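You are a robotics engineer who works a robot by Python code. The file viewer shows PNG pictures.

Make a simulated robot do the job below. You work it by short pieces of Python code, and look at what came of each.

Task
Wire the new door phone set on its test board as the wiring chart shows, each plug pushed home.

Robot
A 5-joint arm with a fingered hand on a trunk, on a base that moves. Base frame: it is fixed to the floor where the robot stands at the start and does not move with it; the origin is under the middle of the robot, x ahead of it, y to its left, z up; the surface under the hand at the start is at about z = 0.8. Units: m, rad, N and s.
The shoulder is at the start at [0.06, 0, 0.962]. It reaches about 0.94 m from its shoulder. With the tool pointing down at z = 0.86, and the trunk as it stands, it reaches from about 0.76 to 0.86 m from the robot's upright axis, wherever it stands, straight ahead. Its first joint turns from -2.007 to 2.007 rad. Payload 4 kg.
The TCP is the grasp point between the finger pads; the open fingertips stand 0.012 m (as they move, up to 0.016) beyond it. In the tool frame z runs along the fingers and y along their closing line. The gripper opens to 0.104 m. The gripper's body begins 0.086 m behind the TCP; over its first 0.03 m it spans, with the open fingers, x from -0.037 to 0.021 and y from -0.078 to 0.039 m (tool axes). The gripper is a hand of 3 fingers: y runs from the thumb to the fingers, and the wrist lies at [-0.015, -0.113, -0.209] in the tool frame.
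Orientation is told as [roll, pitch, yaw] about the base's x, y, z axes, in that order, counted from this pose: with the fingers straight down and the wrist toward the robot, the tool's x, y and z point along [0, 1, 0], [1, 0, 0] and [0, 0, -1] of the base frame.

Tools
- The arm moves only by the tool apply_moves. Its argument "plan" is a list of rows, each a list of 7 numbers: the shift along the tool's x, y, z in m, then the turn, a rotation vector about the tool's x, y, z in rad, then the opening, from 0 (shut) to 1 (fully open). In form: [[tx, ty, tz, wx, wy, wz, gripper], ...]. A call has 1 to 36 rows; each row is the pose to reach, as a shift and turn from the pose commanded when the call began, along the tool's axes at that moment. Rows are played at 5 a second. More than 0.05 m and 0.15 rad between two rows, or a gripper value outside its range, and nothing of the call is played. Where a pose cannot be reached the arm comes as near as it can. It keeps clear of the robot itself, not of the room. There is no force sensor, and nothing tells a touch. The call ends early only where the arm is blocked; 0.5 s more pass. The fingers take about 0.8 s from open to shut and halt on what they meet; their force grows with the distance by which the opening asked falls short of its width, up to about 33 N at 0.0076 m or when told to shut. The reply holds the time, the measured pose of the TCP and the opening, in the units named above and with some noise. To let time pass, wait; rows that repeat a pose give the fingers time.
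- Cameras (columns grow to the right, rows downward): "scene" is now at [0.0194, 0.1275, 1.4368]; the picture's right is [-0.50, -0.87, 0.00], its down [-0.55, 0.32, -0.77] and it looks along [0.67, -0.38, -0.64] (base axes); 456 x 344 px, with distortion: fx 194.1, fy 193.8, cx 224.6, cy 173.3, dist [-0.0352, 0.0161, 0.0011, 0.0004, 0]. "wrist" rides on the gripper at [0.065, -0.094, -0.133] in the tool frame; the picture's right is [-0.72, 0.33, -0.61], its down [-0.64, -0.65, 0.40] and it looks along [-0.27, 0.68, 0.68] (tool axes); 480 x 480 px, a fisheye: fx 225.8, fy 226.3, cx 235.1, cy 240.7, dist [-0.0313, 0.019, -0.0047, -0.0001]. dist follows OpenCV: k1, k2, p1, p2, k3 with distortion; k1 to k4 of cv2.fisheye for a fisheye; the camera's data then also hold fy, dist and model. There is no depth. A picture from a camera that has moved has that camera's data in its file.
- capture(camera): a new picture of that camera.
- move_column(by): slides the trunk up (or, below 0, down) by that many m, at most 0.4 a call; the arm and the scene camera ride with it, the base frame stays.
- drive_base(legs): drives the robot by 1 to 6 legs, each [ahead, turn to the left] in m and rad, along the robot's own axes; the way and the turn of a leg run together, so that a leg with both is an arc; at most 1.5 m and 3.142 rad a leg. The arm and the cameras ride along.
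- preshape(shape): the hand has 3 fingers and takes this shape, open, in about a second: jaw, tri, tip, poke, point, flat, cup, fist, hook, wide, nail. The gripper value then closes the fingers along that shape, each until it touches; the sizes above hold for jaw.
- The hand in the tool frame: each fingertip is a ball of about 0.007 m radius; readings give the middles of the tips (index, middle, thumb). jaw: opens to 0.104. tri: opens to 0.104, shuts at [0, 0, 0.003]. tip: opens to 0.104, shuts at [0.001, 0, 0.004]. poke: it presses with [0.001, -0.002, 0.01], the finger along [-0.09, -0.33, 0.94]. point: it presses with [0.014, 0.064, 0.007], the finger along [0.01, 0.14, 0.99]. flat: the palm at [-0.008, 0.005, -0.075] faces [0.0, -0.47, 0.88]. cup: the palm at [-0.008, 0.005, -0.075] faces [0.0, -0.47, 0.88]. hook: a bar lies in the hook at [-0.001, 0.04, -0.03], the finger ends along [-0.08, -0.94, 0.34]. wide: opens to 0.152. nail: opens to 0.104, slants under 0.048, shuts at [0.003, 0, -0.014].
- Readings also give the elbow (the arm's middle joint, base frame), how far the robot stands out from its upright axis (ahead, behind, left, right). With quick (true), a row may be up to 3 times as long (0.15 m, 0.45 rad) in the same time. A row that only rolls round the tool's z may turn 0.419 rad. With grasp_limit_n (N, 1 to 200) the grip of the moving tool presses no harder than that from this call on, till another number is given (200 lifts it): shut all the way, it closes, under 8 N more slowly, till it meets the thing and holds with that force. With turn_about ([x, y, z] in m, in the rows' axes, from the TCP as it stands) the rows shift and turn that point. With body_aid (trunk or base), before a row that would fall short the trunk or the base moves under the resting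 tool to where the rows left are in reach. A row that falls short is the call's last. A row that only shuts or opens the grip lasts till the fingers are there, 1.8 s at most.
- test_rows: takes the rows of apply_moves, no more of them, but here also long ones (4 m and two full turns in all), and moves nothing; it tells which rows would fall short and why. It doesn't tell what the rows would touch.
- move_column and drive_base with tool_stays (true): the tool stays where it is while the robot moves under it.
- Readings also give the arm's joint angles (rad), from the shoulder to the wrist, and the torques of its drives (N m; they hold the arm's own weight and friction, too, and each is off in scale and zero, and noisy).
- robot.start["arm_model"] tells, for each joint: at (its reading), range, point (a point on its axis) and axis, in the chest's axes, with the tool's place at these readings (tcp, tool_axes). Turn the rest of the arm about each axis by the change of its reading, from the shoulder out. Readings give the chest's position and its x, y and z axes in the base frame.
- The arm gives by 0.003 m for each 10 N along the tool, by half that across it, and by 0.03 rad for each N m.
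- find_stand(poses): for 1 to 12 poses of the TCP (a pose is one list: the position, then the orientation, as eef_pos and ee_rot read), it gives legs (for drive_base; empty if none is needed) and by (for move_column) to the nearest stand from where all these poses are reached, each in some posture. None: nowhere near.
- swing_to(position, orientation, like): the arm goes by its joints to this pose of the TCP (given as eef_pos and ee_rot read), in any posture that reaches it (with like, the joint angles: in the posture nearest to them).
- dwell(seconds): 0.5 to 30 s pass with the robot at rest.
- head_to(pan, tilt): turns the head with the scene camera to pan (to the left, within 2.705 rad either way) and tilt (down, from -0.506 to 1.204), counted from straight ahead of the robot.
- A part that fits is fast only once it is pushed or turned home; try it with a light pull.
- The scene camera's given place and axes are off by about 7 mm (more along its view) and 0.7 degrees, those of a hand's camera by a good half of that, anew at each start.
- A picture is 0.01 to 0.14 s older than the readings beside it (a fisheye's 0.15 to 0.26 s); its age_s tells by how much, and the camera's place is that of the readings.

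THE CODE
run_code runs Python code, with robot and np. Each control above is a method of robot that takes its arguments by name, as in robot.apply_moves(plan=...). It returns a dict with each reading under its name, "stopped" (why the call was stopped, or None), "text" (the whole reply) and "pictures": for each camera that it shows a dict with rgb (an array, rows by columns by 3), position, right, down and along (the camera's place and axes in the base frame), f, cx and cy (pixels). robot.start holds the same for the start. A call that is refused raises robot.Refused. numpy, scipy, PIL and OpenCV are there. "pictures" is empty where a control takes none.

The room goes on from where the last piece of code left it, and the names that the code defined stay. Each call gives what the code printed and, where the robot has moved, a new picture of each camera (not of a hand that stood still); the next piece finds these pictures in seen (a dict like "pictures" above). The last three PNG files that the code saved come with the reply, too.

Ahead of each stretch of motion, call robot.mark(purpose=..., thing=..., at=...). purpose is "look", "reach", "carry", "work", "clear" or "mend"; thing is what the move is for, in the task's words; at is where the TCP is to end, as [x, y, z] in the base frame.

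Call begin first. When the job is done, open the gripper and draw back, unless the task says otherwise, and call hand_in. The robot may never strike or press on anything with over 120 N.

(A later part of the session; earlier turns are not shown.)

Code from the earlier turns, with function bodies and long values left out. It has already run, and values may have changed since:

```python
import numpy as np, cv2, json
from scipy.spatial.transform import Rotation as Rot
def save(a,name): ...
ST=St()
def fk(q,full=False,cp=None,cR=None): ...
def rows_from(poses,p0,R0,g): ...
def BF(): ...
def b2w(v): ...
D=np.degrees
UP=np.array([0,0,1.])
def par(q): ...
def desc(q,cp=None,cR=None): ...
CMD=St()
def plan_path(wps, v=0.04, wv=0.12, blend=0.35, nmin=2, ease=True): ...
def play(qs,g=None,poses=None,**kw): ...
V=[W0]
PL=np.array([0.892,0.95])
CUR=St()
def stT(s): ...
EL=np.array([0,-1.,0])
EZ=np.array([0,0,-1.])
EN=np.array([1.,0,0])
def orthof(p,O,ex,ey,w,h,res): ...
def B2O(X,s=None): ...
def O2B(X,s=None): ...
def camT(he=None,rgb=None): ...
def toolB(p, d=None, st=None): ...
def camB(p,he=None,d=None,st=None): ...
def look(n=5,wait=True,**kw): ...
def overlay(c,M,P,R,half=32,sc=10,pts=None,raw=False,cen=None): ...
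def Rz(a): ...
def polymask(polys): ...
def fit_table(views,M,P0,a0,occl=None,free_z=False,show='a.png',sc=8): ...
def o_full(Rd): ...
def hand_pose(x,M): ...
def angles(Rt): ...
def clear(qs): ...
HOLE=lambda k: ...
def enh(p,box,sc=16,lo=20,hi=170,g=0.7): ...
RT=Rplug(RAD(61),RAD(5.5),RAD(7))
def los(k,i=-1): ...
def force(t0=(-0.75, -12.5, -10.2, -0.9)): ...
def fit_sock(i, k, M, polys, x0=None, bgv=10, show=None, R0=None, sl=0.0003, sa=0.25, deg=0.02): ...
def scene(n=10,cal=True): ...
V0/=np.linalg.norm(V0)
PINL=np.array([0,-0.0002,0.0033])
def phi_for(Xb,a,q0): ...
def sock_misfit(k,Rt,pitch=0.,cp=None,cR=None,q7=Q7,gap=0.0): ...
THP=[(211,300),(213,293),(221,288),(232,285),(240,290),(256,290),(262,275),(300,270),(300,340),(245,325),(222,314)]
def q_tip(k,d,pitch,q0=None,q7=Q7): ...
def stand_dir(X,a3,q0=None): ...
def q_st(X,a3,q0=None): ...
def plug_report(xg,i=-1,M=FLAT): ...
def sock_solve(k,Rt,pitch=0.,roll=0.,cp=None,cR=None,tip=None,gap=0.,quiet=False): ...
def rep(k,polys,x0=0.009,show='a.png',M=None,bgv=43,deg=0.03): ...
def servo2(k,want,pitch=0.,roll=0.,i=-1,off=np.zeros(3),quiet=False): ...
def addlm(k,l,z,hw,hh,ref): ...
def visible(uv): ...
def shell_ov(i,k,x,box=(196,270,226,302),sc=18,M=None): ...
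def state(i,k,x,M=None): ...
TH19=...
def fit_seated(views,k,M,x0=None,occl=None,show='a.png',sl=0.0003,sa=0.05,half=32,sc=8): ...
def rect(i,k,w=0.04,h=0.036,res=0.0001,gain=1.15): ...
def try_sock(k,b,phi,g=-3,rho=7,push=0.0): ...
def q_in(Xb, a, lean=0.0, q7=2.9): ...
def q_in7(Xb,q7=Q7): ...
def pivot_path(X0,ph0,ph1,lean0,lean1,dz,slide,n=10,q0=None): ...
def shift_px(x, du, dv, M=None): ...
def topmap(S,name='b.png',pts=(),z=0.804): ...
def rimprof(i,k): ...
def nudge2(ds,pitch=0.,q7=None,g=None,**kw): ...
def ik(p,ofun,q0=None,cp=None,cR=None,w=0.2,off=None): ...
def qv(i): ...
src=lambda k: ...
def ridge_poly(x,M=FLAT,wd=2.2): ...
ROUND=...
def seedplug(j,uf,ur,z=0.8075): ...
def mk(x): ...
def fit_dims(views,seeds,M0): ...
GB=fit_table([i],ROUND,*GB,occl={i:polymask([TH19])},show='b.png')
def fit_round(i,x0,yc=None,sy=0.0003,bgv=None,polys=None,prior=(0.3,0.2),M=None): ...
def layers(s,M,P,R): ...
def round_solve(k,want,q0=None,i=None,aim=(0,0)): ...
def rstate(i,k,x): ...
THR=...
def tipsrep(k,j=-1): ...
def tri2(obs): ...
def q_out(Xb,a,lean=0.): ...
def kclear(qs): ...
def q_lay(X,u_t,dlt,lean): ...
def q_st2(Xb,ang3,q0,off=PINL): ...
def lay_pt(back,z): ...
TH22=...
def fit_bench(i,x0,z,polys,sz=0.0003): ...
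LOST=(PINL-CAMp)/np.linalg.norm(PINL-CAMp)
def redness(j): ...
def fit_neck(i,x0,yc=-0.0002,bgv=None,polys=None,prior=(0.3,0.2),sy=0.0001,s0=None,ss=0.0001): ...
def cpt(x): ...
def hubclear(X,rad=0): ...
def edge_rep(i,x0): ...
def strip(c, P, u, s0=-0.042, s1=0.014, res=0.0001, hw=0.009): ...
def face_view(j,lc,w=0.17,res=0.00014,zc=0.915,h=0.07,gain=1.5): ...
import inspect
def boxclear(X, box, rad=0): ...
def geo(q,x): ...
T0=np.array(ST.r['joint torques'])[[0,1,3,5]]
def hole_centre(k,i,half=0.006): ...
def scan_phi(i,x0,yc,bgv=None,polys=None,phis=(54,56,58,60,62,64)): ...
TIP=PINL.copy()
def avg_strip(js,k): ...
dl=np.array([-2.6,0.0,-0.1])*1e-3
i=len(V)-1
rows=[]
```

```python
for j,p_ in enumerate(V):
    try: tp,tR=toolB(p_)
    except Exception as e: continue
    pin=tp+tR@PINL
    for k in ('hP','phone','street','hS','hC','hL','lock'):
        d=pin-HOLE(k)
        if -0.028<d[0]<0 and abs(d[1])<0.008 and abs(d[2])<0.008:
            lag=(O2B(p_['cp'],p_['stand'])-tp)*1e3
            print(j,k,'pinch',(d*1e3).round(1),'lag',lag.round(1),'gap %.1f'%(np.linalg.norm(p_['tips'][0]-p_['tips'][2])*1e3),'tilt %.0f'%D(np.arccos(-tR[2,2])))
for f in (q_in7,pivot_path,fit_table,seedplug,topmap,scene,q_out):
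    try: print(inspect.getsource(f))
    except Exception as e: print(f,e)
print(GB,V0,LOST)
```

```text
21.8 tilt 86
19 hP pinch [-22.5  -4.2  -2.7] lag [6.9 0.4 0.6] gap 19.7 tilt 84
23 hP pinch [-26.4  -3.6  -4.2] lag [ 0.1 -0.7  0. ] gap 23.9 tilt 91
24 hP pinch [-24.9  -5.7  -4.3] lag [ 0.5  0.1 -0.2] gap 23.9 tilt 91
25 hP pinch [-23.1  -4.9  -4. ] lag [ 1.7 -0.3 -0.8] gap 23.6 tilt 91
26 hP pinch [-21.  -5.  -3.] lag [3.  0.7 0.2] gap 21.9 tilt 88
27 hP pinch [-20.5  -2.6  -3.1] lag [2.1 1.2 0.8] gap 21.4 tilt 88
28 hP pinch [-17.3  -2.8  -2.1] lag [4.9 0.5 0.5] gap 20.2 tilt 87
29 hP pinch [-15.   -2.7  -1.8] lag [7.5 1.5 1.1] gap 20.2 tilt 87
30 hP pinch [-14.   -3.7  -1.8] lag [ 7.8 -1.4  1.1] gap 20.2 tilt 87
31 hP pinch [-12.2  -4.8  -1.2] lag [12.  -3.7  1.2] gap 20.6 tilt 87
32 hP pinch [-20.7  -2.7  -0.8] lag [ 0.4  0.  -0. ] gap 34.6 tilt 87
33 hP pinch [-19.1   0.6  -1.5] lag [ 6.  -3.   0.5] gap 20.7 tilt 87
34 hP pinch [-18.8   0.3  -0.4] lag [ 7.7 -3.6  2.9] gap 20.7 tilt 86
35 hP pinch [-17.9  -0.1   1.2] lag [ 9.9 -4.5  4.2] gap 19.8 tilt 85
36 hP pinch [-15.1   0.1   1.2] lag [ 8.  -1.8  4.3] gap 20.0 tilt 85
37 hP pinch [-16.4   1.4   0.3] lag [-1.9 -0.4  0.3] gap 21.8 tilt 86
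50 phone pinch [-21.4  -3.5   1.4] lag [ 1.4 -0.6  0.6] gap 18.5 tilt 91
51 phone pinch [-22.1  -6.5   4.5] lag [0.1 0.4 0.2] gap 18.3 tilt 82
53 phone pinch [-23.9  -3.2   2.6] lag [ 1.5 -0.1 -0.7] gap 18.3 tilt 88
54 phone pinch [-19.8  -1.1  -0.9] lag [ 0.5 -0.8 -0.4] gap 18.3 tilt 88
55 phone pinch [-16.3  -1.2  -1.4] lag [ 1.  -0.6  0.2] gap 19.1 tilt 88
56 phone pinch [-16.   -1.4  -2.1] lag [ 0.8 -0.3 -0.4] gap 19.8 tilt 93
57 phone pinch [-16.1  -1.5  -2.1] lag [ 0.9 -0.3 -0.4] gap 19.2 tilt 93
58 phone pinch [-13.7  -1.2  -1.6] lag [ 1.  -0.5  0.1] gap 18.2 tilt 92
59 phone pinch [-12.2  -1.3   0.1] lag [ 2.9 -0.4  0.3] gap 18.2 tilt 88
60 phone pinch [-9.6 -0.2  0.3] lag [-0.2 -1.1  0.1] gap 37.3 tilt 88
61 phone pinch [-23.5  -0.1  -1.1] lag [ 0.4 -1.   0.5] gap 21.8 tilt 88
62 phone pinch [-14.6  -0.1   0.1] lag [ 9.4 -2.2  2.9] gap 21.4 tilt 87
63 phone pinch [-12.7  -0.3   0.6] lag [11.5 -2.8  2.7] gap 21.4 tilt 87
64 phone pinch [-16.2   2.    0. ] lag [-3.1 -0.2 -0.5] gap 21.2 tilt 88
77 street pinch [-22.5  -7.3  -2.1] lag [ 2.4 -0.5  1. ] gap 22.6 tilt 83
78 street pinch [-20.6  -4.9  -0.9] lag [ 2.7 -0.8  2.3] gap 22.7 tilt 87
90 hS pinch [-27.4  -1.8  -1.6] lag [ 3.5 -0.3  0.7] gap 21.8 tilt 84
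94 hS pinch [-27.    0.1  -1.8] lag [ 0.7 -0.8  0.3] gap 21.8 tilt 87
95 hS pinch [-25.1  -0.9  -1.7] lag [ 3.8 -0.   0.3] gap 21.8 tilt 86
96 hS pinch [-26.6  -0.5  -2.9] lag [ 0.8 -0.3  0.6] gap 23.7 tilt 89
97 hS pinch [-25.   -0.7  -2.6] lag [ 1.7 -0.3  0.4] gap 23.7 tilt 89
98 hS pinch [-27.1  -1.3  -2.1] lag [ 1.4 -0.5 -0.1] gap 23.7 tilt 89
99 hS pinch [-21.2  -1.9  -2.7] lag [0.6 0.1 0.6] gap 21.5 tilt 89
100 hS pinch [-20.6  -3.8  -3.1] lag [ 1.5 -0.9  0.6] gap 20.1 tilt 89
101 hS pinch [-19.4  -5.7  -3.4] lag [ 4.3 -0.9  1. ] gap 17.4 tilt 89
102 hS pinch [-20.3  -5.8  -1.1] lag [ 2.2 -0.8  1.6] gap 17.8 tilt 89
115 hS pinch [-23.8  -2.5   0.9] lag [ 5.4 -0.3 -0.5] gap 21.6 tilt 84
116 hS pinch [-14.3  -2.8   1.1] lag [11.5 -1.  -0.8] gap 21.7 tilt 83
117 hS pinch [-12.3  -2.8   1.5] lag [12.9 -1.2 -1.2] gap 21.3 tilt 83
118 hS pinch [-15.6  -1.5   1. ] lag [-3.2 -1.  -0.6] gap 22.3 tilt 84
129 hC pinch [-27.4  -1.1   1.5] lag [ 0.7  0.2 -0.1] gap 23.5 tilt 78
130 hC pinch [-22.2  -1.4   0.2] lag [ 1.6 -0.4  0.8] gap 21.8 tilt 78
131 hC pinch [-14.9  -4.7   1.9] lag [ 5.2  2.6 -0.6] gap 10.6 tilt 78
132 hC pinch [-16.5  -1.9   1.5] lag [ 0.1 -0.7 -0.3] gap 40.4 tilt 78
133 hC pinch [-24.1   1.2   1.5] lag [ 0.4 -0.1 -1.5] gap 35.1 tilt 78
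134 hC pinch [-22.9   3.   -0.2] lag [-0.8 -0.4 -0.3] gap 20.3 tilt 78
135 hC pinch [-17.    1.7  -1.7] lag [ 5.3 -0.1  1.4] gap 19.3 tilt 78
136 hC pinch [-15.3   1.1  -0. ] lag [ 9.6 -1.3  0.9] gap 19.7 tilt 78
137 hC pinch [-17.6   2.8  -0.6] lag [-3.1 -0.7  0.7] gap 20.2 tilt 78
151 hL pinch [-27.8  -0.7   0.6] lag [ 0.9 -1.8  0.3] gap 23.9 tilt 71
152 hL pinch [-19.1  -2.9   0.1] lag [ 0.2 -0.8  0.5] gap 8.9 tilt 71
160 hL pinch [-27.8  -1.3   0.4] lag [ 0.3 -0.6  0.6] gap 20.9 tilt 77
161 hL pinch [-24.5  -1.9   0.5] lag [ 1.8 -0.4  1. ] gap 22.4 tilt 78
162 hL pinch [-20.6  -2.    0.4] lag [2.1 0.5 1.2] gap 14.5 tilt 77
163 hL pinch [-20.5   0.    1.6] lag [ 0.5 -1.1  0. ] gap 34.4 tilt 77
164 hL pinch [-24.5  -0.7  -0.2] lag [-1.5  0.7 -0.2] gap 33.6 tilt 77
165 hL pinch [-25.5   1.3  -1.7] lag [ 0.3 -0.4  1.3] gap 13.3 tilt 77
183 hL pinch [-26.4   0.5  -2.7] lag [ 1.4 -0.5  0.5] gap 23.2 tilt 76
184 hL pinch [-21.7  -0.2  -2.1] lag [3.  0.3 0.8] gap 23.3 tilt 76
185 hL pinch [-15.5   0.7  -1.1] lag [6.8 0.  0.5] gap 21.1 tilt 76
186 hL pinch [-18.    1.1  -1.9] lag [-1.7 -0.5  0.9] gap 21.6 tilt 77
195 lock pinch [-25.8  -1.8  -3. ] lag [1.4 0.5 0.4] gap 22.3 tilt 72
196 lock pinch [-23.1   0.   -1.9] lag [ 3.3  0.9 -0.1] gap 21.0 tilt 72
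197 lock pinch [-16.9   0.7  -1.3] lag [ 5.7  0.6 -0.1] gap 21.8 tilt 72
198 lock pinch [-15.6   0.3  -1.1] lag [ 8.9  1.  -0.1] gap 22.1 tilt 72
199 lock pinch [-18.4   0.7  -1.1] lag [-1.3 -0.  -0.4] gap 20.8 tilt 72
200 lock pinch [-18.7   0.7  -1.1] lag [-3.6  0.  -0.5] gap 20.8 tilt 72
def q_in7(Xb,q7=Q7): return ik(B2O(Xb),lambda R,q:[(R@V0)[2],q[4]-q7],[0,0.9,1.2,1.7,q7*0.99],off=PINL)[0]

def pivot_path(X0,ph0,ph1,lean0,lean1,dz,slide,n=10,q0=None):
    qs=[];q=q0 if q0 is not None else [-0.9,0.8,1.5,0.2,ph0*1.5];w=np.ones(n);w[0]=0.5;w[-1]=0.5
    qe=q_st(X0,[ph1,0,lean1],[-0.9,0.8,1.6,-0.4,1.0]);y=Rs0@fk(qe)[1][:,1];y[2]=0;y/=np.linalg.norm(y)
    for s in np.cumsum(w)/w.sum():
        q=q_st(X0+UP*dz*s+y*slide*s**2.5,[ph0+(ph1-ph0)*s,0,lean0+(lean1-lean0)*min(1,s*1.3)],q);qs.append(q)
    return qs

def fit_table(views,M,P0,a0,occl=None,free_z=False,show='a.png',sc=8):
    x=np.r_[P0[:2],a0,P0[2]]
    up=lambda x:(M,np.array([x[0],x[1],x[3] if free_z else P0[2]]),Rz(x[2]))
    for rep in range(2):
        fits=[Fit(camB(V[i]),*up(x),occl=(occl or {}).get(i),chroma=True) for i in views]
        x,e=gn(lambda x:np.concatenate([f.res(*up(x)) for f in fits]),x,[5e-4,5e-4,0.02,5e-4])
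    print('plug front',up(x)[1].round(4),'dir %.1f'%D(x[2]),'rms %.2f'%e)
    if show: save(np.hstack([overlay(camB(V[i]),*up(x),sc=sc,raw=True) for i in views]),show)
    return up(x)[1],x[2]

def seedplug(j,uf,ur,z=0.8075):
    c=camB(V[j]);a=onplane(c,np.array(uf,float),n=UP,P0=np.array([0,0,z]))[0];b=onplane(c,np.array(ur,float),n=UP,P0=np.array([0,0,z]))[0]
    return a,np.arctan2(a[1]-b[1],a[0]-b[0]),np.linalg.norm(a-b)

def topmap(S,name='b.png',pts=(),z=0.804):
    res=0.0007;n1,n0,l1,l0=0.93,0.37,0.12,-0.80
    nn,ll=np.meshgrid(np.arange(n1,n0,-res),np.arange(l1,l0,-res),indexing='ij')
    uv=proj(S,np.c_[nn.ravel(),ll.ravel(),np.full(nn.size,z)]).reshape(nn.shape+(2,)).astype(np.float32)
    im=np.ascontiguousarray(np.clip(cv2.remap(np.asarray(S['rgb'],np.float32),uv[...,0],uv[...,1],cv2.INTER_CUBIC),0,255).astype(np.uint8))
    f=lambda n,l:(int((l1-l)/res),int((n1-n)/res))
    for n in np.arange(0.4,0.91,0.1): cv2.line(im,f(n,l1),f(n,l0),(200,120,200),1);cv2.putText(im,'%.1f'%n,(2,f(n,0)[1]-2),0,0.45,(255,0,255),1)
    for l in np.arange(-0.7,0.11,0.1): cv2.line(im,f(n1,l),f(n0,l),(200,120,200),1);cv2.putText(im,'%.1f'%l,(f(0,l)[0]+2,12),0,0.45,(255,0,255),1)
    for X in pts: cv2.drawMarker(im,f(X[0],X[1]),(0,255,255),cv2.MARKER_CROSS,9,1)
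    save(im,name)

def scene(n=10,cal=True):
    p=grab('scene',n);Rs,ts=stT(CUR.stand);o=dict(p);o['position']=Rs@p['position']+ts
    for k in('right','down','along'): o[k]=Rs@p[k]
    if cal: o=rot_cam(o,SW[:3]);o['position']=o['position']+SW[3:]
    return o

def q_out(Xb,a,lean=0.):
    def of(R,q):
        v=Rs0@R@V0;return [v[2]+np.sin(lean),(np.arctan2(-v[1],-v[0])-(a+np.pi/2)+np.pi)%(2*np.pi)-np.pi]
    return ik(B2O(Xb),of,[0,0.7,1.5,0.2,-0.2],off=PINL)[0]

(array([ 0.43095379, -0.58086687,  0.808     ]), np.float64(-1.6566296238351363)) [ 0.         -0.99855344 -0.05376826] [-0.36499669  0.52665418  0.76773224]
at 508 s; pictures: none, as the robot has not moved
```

```python
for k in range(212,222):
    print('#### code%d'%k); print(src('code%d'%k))
S=scene();topmap(S,'b.png',pts=[GB[0]])
```

```text
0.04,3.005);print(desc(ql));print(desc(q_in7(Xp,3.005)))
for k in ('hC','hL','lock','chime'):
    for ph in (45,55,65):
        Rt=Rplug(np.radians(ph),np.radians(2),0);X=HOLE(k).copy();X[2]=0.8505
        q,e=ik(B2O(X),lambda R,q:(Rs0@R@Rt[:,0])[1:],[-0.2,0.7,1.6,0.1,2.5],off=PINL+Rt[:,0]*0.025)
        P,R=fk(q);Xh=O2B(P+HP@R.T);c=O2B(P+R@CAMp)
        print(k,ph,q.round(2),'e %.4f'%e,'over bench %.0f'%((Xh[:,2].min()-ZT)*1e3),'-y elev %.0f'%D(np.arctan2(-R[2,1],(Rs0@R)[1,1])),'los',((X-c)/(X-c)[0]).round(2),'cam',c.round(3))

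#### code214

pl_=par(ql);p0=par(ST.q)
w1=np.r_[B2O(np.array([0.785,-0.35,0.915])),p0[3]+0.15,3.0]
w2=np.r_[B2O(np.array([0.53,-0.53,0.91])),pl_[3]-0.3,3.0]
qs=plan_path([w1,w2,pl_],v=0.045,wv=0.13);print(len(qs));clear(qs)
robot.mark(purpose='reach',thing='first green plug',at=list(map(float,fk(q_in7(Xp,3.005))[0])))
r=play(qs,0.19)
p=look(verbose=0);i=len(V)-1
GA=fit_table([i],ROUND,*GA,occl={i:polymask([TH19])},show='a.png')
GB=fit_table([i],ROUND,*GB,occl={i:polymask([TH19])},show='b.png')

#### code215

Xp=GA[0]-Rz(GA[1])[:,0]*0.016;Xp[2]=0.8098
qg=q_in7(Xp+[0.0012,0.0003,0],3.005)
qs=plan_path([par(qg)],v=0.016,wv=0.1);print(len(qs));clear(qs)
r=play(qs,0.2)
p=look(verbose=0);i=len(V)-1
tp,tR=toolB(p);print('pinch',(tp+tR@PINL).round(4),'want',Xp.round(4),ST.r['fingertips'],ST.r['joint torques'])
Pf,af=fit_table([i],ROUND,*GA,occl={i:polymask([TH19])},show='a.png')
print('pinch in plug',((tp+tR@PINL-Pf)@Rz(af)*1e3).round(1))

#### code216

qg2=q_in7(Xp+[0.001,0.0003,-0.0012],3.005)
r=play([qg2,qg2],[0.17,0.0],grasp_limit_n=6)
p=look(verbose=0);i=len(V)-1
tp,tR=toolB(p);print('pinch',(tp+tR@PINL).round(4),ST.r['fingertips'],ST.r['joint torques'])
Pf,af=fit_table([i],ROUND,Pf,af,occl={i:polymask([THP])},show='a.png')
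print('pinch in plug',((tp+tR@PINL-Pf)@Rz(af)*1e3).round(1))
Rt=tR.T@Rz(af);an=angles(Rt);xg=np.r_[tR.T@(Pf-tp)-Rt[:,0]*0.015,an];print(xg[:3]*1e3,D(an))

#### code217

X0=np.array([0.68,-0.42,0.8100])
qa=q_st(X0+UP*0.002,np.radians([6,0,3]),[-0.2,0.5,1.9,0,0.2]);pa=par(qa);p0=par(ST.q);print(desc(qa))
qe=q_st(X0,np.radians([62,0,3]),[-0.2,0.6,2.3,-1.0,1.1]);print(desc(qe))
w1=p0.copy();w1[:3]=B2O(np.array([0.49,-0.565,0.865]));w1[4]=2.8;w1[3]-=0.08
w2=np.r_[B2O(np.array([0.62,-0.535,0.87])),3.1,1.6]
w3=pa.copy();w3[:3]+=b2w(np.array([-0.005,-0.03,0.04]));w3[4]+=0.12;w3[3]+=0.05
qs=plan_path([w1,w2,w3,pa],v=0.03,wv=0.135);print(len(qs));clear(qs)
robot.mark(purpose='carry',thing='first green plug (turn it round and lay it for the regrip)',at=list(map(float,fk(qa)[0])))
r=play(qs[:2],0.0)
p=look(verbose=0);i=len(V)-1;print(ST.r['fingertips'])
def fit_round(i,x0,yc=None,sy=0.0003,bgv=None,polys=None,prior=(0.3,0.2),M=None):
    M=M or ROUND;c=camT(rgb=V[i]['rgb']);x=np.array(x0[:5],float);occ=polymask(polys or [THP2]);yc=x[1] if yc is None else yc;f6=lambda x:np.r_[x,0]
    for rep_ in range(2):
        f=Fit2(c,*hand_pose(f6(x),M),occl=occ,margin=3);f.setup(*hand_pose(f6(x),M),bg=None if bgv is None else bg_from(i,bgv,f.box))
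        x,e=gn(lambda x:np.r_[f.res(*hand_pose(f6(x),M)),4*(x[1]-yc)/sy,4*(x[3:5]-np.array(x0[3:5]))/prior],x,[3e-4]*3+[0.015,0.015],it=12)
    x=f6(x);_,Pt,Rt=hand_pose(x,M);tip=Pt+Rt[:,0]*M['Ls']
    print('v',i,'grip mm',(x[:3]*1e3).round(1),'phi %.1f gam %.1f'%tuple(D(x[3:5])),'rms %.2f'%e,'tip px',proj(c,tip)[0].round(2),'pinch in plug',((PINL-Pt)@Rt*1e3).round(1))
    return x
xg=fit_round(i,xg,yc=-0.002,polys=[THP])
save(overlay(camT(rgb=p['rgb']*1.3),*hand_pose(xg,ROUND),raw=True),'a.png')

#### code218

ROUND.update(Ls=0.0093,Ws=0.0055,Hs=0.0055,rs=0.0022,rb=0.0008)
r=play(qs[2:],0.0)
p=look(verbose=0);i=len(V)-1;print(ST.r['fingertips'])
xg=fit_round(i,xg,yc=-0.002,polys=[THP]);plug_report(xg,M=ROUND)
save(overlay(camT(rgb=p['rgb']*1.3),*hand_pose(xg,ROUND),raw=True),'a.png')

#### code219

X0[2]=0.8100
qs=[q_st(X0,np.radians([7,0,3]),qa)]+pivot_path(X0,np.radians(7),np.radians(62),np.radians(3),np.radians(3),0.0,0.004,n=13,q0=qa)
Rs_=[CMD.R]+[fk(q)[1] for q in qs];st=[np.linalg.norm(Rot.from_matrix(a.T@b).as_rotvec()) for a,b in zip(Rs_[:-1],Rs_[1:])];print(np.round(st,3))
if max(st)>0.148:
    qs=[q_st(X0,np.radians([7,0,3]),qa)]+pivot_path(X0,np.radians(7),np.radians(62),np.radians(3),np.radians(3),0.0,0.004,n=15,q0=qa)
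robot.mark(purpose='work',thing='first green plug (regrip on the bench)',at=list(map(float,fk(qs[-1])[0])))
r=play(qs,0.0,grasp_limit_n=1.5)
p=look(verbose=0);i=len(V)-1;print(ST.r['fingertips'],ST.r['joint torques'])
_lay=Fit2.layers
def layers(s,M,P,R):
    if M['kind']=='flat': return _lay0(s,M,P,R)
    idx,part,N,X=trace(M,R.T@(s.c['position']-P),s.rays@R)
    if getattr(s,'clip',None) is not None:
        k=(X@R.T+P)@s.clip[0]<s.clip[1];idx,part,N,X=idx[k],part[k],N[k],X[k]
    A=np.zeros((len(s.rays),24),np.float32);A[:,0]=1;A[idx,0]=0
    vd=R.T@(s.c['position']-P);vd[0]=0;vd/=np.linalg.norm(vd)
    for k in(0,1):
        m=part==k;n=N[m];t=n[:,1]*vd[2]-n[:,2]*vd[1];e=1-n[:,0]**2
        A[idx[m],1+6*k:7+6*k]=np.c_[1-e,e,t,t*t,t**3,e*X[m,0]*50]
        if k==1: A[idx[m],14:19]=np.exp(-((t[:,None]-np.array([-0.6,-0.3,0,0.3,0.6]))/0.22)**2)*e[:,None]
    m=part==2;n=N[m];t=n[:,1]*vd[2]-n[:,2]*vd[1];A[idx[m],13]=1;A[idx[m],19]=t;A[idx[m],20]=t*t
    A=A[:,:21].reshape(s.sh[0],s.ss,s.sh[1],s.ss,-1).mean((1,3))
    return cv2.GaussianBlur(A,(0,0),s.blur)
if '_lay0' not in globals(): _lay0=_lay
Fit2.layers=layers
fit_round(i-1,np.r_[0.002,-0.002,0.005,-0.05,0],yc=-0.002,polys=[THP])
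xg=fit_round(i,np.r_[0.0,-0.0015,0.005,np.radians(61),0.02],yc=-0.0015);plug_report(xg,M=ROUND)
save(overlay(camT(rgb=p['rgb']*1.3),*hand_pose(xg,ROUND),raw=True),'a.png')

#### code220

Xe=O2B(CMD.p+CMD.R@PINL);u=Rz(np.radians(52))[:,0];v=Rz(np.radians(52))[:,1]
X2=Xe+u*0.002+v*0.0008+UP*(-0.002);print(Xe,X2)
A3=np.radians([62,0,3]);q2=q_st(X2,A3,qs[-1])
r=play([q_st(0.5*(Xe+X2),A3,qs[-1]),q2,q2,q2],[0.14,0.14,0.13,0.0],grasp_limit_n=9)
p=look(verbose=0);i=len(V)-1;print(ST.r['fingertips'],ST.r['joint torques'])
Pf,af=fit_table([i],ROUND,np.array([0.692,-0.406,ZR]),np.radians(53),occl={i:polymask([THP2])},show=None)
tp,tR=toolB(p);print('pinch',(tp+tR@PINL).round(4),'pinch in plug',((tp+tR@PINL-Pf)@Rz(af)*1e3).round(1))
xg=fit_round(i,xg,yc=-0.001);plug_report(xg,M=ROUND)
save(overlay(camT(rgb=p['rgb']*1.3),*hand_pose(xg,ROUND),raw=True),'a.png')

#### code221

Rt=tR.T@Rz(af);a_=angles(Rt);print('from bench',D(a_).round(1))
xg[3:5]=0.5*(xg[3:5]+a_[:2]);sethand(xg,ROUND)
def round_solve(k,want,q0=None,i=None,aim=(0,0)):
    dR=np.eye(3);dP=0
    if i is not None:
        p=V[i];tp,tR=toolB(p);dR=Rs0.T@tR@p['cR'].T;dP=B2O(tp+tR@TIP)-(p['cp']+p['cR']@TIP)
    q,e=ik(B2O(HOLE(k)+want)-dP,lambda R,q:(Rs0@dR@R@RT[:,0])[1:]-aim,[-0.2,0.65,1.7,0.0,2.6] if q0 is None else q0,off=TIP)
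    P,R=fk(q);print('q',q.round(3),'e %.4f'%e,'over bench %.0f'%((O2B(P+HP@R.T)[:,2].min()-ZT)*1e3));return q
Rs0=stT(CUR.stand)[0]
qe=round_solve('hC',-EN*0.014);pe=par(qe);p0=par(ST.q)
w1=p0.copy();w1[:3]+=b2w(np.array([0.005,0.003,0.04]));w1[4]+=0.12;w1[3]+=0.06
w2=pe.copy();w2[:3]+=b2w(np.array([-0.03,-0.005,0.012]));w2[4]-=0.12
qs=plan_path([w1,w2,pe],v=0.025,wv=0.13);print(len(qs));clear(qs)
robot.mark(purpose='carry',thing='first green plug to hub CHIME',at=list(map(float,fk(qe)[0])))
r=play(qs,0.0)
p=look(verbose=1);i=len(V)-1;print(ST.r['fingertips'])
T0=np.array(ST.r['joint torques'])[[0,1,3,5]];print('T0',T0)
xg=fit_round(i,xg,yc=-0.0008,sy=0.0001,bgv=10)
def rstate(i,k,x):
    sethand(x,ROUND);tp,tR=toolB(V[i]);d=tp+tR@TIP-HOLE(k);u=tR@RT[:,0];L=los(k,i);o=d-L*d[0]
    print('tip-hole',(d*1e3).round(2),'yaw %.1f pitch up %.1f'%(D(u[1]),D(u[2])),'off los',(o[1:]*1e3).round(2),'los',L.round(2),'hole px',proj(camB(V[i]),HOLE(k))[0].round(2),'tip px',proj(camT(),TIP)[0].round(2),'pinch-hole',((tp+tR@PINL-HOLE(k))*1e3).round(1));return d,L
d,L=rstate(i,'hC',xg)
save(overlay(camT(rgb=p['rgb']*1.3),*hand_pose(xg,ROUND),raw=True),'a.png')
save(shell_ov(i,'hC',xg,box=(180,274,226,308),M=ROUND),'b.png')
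at 508 s; pictures: b.png
```

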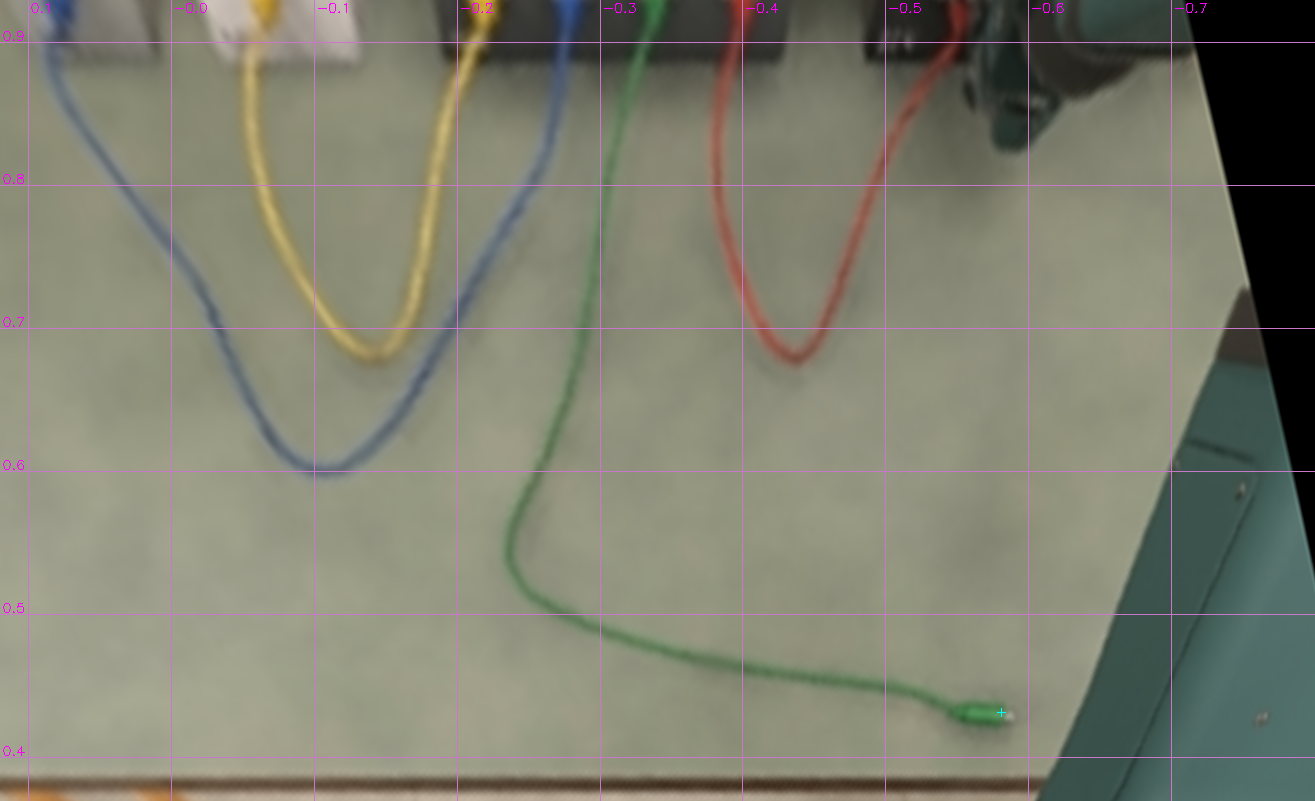

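```python
def nudge_qs(ds):
    q0=ik(CMD.p,o_full(CMD.R),CMD.q)[0];P,R=fk(q0);t0=P+R@TIP;pz=(R@RT[:,0])[2];qs=[];q=q0
    for dd in np.atleast_2d(ds):
        q,e=ik(t0+stT(CUR.stand)[0].T@dd,lambda R,q:[q[4]-q0[4],(R@RT[:,0])[2]-pz],q,off=TIP);qs.append(q)
    return qs
def path_from(q,wps,**kw):
    old=(CMD.p.copy(),CMD.R.copy(),CMD.q.copy())
    try:
        CMD.p,CMD.R=fk(q);CMD.q=q.copy();return plan_path(wps,**kw)
    finally: CMD.p,CMD.R,CMD.q=old
tp,tR=toolB(V[-1]);zb=tR[:,2].copy();zb[2]=0;zb/=np.linalg.norm(zb);print(zb)
o=np.array([0.0042,0,0.0008])
ds=[o,o,o-zb*0.006+[0,-0.002,0],o-zb*0.018+[0,-0.010,0.002],o-zb*0.034+[0,-0.026,0.008]]
qr=nudge_qs(np.array(ds))
Xp=GB[0]-Rz(GB[1])[:,0]*0.017;Xp[2]=0.8098
ql=q_in7(Xp+UP*0.04,3.005);print(desc(ql));print(desc(q_in7(Xp,3.005)))
pl_=par(ql);p0=par(qr[-1]);print(p0,pl_)
w1=np.r_[B2O(np.array([0.76,-0.595,0.89])),p0[3]+0.2,2.5]
w2=np.r_[B2O(np.array([0.50,-0.575,0.90])),pl_[3]-0.25,3.0]
qs=path_from(qr[-1],[w1,w2,pl_],v=0.042,wv=0.135);print(len(qs));clear(qr+qs);kclear(qr+qs)
Rs_=[CMD.R]+[fk(q)[1] for q in qr+qs];print(np.round([np.linalg.norm(Rot.from_matrix(a.T@b).as_rotvec()) for a,b in zip(Rs_[:-1],Rs_[1:])],3))
print(np.array([O2B(fk(q)[0]) for q in qr+qs]).round(3))
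print(robot.test_rows(plan=rows_from([fk(q) for q in qr+qs],CMD.p,CMD.R,[0.2]*len(qr+qs)))['text'])
```

```text
[0.90134032 0.43311156 0.        ]
q [0.08 0.21 2.17 1.47 3.  ] tcp [ 0.428 -0.562  0.853] tilt -5.1 ytilt 3.1 ydir 179.7 wrist [ 0.552 -0.566  1.057] elbow [ 0.281 -0.535  1.286] cam [ 0.528 -0.639  0.975]
q [0.08 0.29 2.19 1.36 3.  ] tcp [ 0.428 -0.562  0.813] tilt -5.1 ytilt 3.1 ydir 179.7 wrist [ 0.552 -0.566  1.017] elbow [ 0.309 -0.538  1.276] cam [ 0.528 -0.639  0.935]
[ 0.99967999 -0.16044777  0.8580825   2.39691829  2.31858782] [ 0.62833739 -0.32180328  0.85309314  3.84498184  3.00496575]
14
over bench mm [22. 22. 22. 24. 30. 38. 55. 62. 66. 69. 71. 74. 77. 81. 81. 78. 65. 48.
 41.] to face mm [ 12.  12.  17.  28.  42.  61.  96. 126. 154. 183. 211. 230. 246. 258.
 260. 263. 269. 274. 277.]
to knob mm [ 32.  32.  33.  37.  49.  62.  93. 123. 151. 179. 206. 234. 263. 292.
 314. 324. 332. 337. 340.]
[0.    0.    0.007 0.02  0.036 0.066 0.131 0.131 0.131 0.131 0.131 0.131
 0.131 0.131 0.131 0.131 0.128 0.092 0.043]
[[ 0.868 -0.534  0.85 ]
 [ 0.868 -0.534  0.85 ]
 [ 0.862 -0.539  0.85 ]
 [ 0.852 -0.552  0.852]
 [ 0.837 -0.575  0.858]
 [ 0.82  -0.579  0.865]
 [ 0.785 -0.588  0.88 ]
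 [ 0.752 -0.591  0.887]
 [ 0.72  -0.591  0.89 ]
 [ 0.689 -0.589  0.893]
 [ 0.659 -0.587  0.894]
 [ 0.628 -0.585  0.895]
 [ 0.597 -0.582  0.896]
 [ 0.566 -0.58   0.897]
 [ 0.535 -0.577  0.896]
 [ 0.503 -0.574  0.893]
 [ 0.469 -0.57   0.878]
 [ 0.444 -0.566  0.861]
 [ 0.432 -0.564  0.853]]
every row is in reach
fingertips at the last pose, as now bent (base frame): [[0.619, -0.326, 0.849], [0.631, -0.316, 0.913], [0.638, -0.318, 0.85]]
at 508 s; pictures: scene, wrist
```

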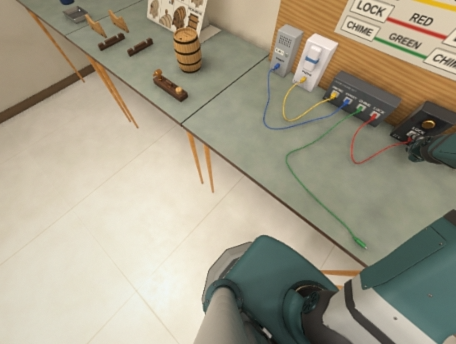

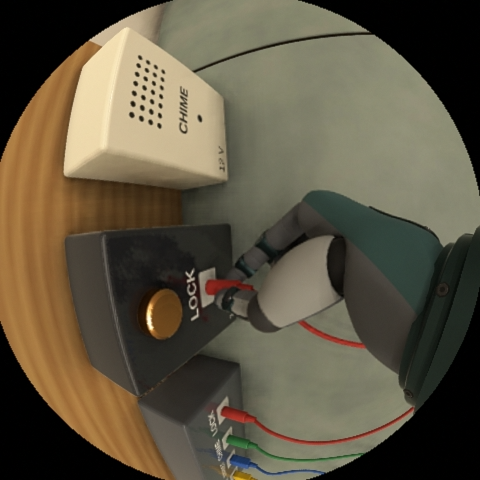

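```python
ds=[o,o,o-zb*0.006+[0,-0.002,0.0005],o-zb*0.018+[0,-0.010,0.003],o-zb*0.034+[0,-0.026,0.009]]
qr=nudge_qs(np.array(ds))
robot.mark(purpose='clear',thing='red plug in the LOCK unit',at=list(map(float,fk(qr[-1])[0])))
r=play(qr,[0.0,0.22,0.22,0.22,0.22])
p=look(verbose=0,wait=False,n=3);iR=len(V)-1
qs=plan_path([w1,w2,pl_],v=0.042,wv=0.135)
robot.mark(purpose='reach',thing='green plug for the CHIME unit',at=list(map(float,fk(q_in7(Xp,3.005))[0])))
r=play(qs,0.19)
p=look(verbose=0);i=len(V)-1
fit_seated([iR],'lock',ROUND,occl={iR:polymask([TH22])},show='b.png',sa=0.03,sl=0.0001)
GB=fit_table([i],ROUND,*GB,occl={i:polymask([TH19])},show='a.png')
```

```text
t 510.2 tcp(b) [ 0.8326 -0.5758  0.8589]  meas-cmd mm [ 0.3  0.9 -0.2] mrad [ 0. -1.  1.] w 0.0233 chest z 0.9610
t 513.5 tcp(b) [ 0.4284 -0.5621  0.8516]  meas-cmd mm [ 0.8 -0.4 -1.5] mrad [-0. -4. -6.] w 0.0195 chest z 0.9610
[201] depth 9.65 off l,z [0.04 0.02] angles [0.2 0.2 0. ] rms 0.66
plug front [ 0.4293 -0.5799  0.808 ] dir -94.5 rms 0.30
at 514 s; pictures: scene, wrist, b.png, a.png
```

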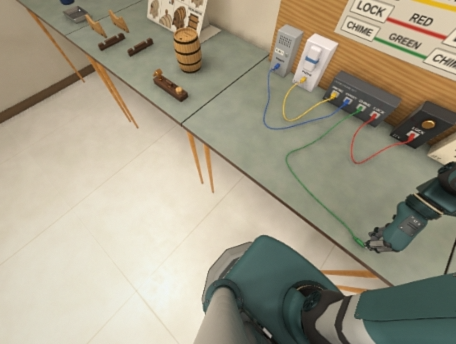

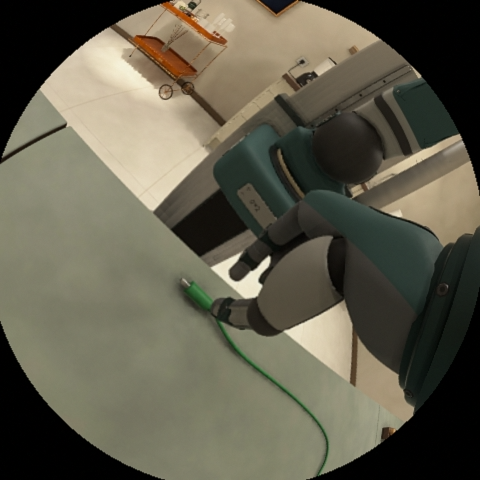

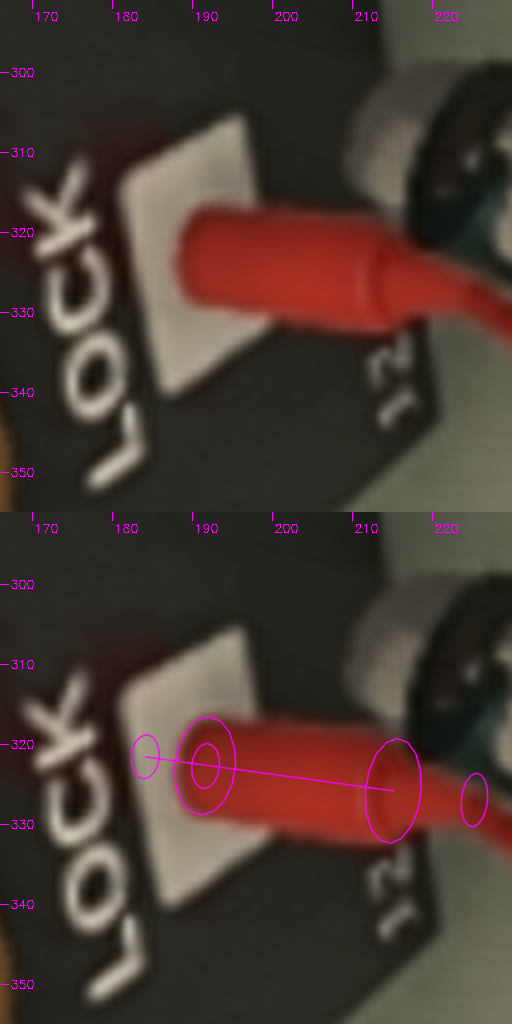

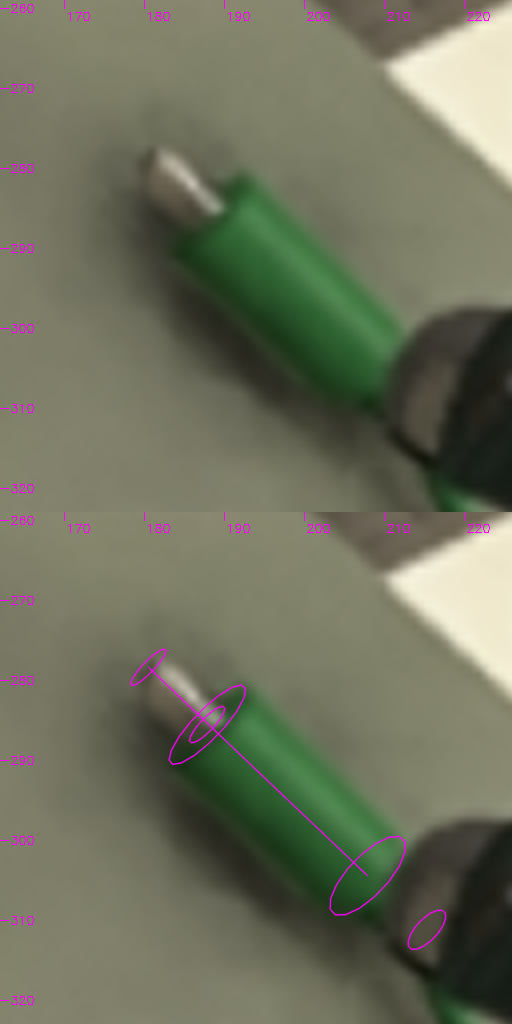

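```python
tp,tR=toolB(V[-1]);print('lag',((O2B(V[-1]['cp'])-tp)*1e3).round(1),V[-1]['tips'])
for j in range(120,128):
    p_=V[j];tp_,tR_=toolB(p_);t=p_['tips'];print(j,'PINL',(tp_+tR_@PINL).round(4),'tips z',(tp_+tR_@t[0])[2].round(4),(tp_+tR_@t[2])[2].round(4),'lag',((O2B(p_['cp'],p_['stand'])-tp_)*1e3).round(1),'gap %.1f'%(np.linalg.norm(t[0]-t[2])*1e3))
```

```text
lag [-0.6  0.1  0.7] [[-0.0007  0.0177  0.0034]
 [-0.0089 -0.0043 -0.0474]
 [-0.0001 -0.0186  0.003 ]]
120 PINL [ 0.4703 -0.5677  0.8497] tips z 0.8501 0.8483 lag [0.3 0.  0.1] gap 36.3
121 PINL [ 0.4717 -0.5675  0.81  ] tips z 0.8099 0.8086 lag [ 0.5 -0.2 -0.2] gap 36.8
122 PINL [ 0.4719 -0.5674  0.8092] tips z 0.8084 0.8087 lag [ 0.1 -0.3 -0.6] gap 21.1
123 PINL [ 0.486  -0.5648  0.847 ] tips z 0.8461 0.8474 lag [0.5 0.3 1.2] gap 23.1
124 PINL [ 0.6778 -0.4226  0.8112] tips z 0.8114 0.8106 lag [1.5 1.5 1.2] gap 23.1
125 PINL [ 0.6815 -0.4215  0.8104] tips z 0.8114 0.8096 lag [ 1.4 -0.7 -0.4] gap 23.4
126 PINL [ 0.6836 -0.4198  0.8083] tips z 0.8094 0.8084 lag [-0.  -0.3 -0.3] gap 23.5
127 PINL [ 0.8475 -0.3366  0.8502] tips z 0.8395 0.8624 lag [ 0.7 -1.   0.1] gap 23.5
at 514 s; pictures: none, as the robot has not moved
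```

```python
Xp=GB[0]-Rz(GB[1])[:,0]*0.0155;Xp[2]=0.8088
qg=q_in7(Xp+[0.0006,0.0,0],3.005)
qs=plan_path([par(qg)],v=0.016,wv=0.1);print(len(qs));clear(qs)
r=play(qs+[qg],[0.2]*len(qs)+[0.0],grasp_limit_n=6)
p=look(verbose=0);i=len(V)-1
tp,tR=toolB(p);print('pinch',(tp+tR@PINL).round(4),ST.r['fingertips'],ST.r['joint torques'])
Pf,af=fit_table([i],ROUND,*GB,occl={i:polymask([THP])},show='a.png')
print('pinch in plug',((tp+tR@PINL-Pf)@Rz(af)*1e3).round(1))
Rt=tR.T@Rz(af);an=angles(Rt);xg=np.r_[tR.T@(Pf-tp)-Rt[:,0]*0.015,an];print(xg[:3]*1e3,D(an))
```

```text
5
over bench mm [35. 24. 12.  4. -0.] to face mm [277. 277. 278. 278. 278.]
t 516.7 tcp(b) [ 0.4265 -0.5614  0.8136]  meas-cmd mm [0.2 0.8 1.5] mrad [ 0. -4. -1.] w 0.0046 chest z 0.9611
pinch [ 0.4313 -0.5641  0.81  ] [[0.0012, 0.0091, 0.005], [-0.0091, -0.0029, -0.0549], [0.0001, -0.0131, 0.0029]] [-0.81, -5.75, 0.23, -5.93, 0.15, 0.32, 0.09]
plug front [ 0.4332 -0.5812  0.808 ] dir -88.8 rms 0.45
pinch in plug [-17.1  -1.6   2. ]
[ 2.2276958  -1.92259871  4.98491436] [-4.96250685  0.77662876  2.96764322]
at 517 s; pictures: scene, wrist, a.png
```

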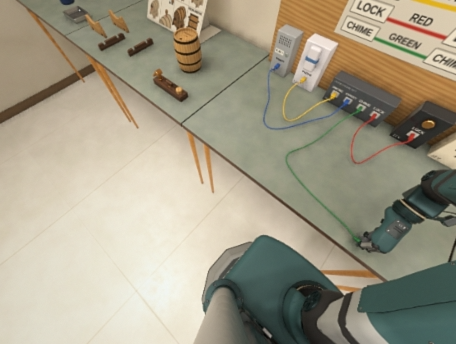

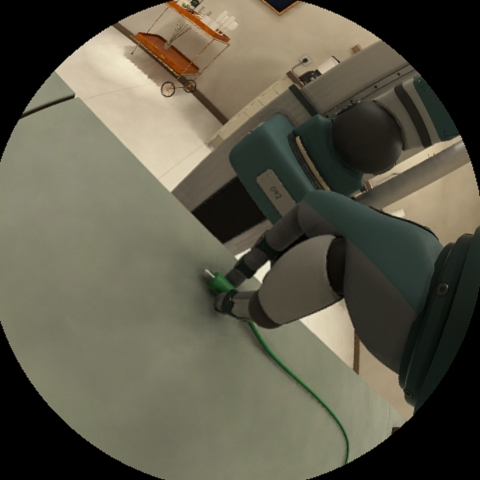

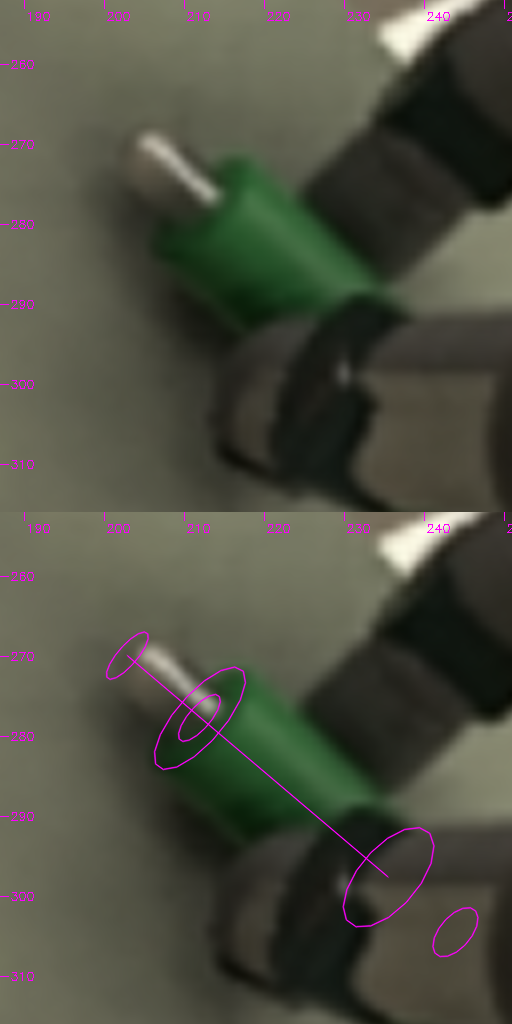

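```python
def plane_view(j,P0,e1,e2,w,h,res,gain=1.0,lab=(1,2)):
    im=orthof(camB(V[j]),np.array(P0),e1,e2,w,h,res)[0];im=np.ascontiguousarray(np.clip(im*gain,0,255).astype(np.uint8));H_,W_=im.shape[:2]
    a0=np.dot(P0,e1);b0=np.dot(P0,e2)
    for b in np.arange(np.ceil((b0-h/2)*100)/100,b0+h/2,0.01): y=int(H_/2-(b-b0)/res);cv2.putText(im,'%.2f'%b,(2,y+4),0,0.45,(255,0,255),1);cv2.line(im,(40,y),(60,y),(255,0,255),1)
    for a in np.arange(np.ceil((a0-w/2)*100)/100,a0+w/2,0.01): x=int(W_/2-(a-a0)/res);cv2.putText(im,'%.2f'%a,(x-20,H_-8),0,0.4,(255,0,255),1);cv2.line(im,(x,H_-50),(x,H_-20),(255,0,255),1)
    cv2.putText(im,'%d cam %s'%(j,camB(V[j])['position'].round(2)),(80,16),0,0.5,(255,0,255),1);return im
save(np.vstack([plane_view(j,(PL[0],-0.6735,0.925),EL,EZ,0.14,0.05,0.00014,gain=0.95) for j in (189,193,201)]),'a.png')
save(np.hstack([plane_view(j,(0.915,-0.625,0.940),EL,EN,0.05,0.08,0.00014,gain=0.95) for j in (192,193,201)]),'b.png')
X0=np.array([0.68,-0.645,0.8100])
qa=q_st(X0+UP*0.002,np.radians([6,0,3]),[0.2,0.5,1.9,0,0.2]);pa=par(qa);p0=par(ik(CMD.p,o_full(CMD.R),CMD.q)[0]);print(desc(qa))
qe=q_st(X0,np.radians([58,0,3]),[0.2,0.6,2.3,-1.0,1.1]);print(desc(qe))
w1=p0.copy();w1[:3]=B2O(np.array([0.445,-0.57,0.86]));w1[4]=2.8;w1[3]-=0.08
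w2=np.r_[B2O(np.array([0.57,-0.63,0.865])),3.1,1.6]
w3=pa.copy();w3[:3]+=b2w(np.array([-0.015,-0.015,0.035]));w3[4]+=0.15;w3[3]+=0.05
qs=plan_path([w1,w2,w3,pa],v=0.03,wv=0.135);print(len(qs));clear(qs)
```

```text
q [ 0.25  0.31  2.17 -0.04  0.16] tcp [ 0.674 -0.646  0.815] tilt 6.0 ytilt 3.0 ydir -23.4 wrist [ 0.546 -0.63   1.016] elbow [ 0.308 -0.562  1.273] cam [ 0.601 -0.559  0.949]
q [ 0.28  0.48  2.47 -0.98  1.17] tcp [ 0.672 -0.647  0.812] tilt 58.0 ytilt 3.0 ydir -65.5 wrist [ 0.454 -0.616  0.904] elbow [ 0.354 -0.583  1.245] cam [ 0.559 -0.588  0.932]
25
over bench mm [13. 37. 43. 46. 46. 46. 46. 45. 44. 44. 43. 43. 43. 42. 42. 42. 42. 41.
 40. 39. 37. 34. 27. 11.  3.] to face mm [279. 283. 286. 289. 293. 284. 274. 266. 258. 251. 246. 242. 239. 237.
 236. 237. 238. 230. 219. 208. 198. 189. 181. 174. 171.]
at 517 s; pictures: a.png, b.png
```

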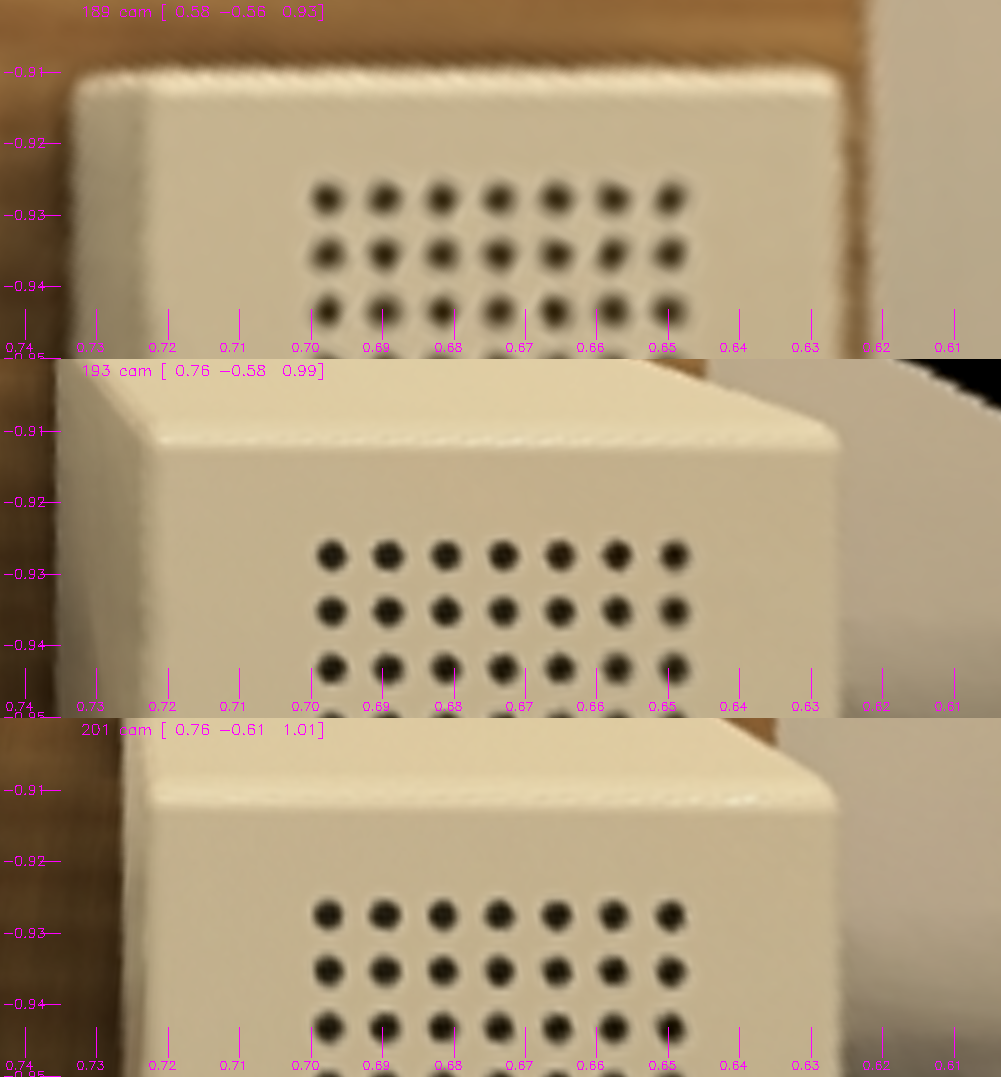

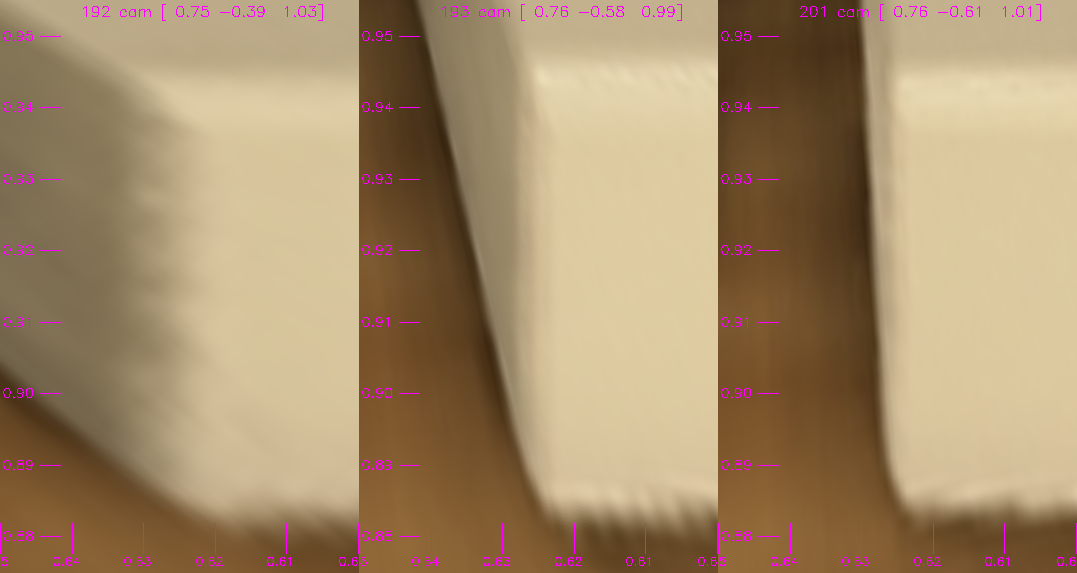

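```python
robot.mark(purpose='carry',thing='green plug for the CHIME unit (turn it round and lay it for the regrip)',at=list(map(float,fk(qa)[0])))
r=play(qs,0.0)
p=look(verbose=0);i=len(V)-1;print(ST.r['fingertips'],ST.r['joint torques'])
xg[5]=0
xg=fit_round(i,xg,yc=-0.002,polys=[THP]);plug_report(xg,M=ROUND)
tp,tR=toolB(p);t=p['tips'];print('tips z',(tp+tR@t[0]).round(4),(tp+tR@t[2]).round(4),'lag',((O2B(p['cp'])-tp)*1e3).round(1))
save(np.hstack([overlay(camT(rgb=p['rgb']*1.3),*hand_pose(xg,ROUND),raw=True,cen=(220,282)),np.vstack([enh(V[124],(188,250,252,314),sc=10,lo=0,hi=200),enh(V[i],(188,250,252,314),sc=10,lo=0,hi=200)])]),'a.png')
```

```text
t 522.7 tcp(b) [ 0.6739 -0.6452  0.8145]  meas-cmd mm [-0.3  0.4 -0.8] mrad [-2. -4.  0.] w 0.0027 chest z 0.9611
[[0.0002, 0.009, 0.0039], [-0.0086, -0.0018, -0.0576], [0.0007, -0.0114, 0.0034]] [-0.97, -7.99, 0.26, -9.18, 0.08, -0.74, 0.15]
v 204 grip mm [ 1.6 -2.   6.2] phi 1.0 gam -1.7 rms 0.54 tip px [201.39 270.81] pinch in plug [-16.6  -1.8   2.9]
plug front [ 0.6839 -0.6305  0.8095] dir 65.8 pitch 4.9 roll -3.1 pinch [ 0.6785 -0.6466  0.8111] pinch in plug [-16.6  -1.8   2.9]
tips z [ 0.6871 -0.6499  0.811 ] [ 0.6684 -0.6416  0.8104] lag [1.5 1.5 0.9]
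at 523 s; pictures: scene, wrist, a.png
```

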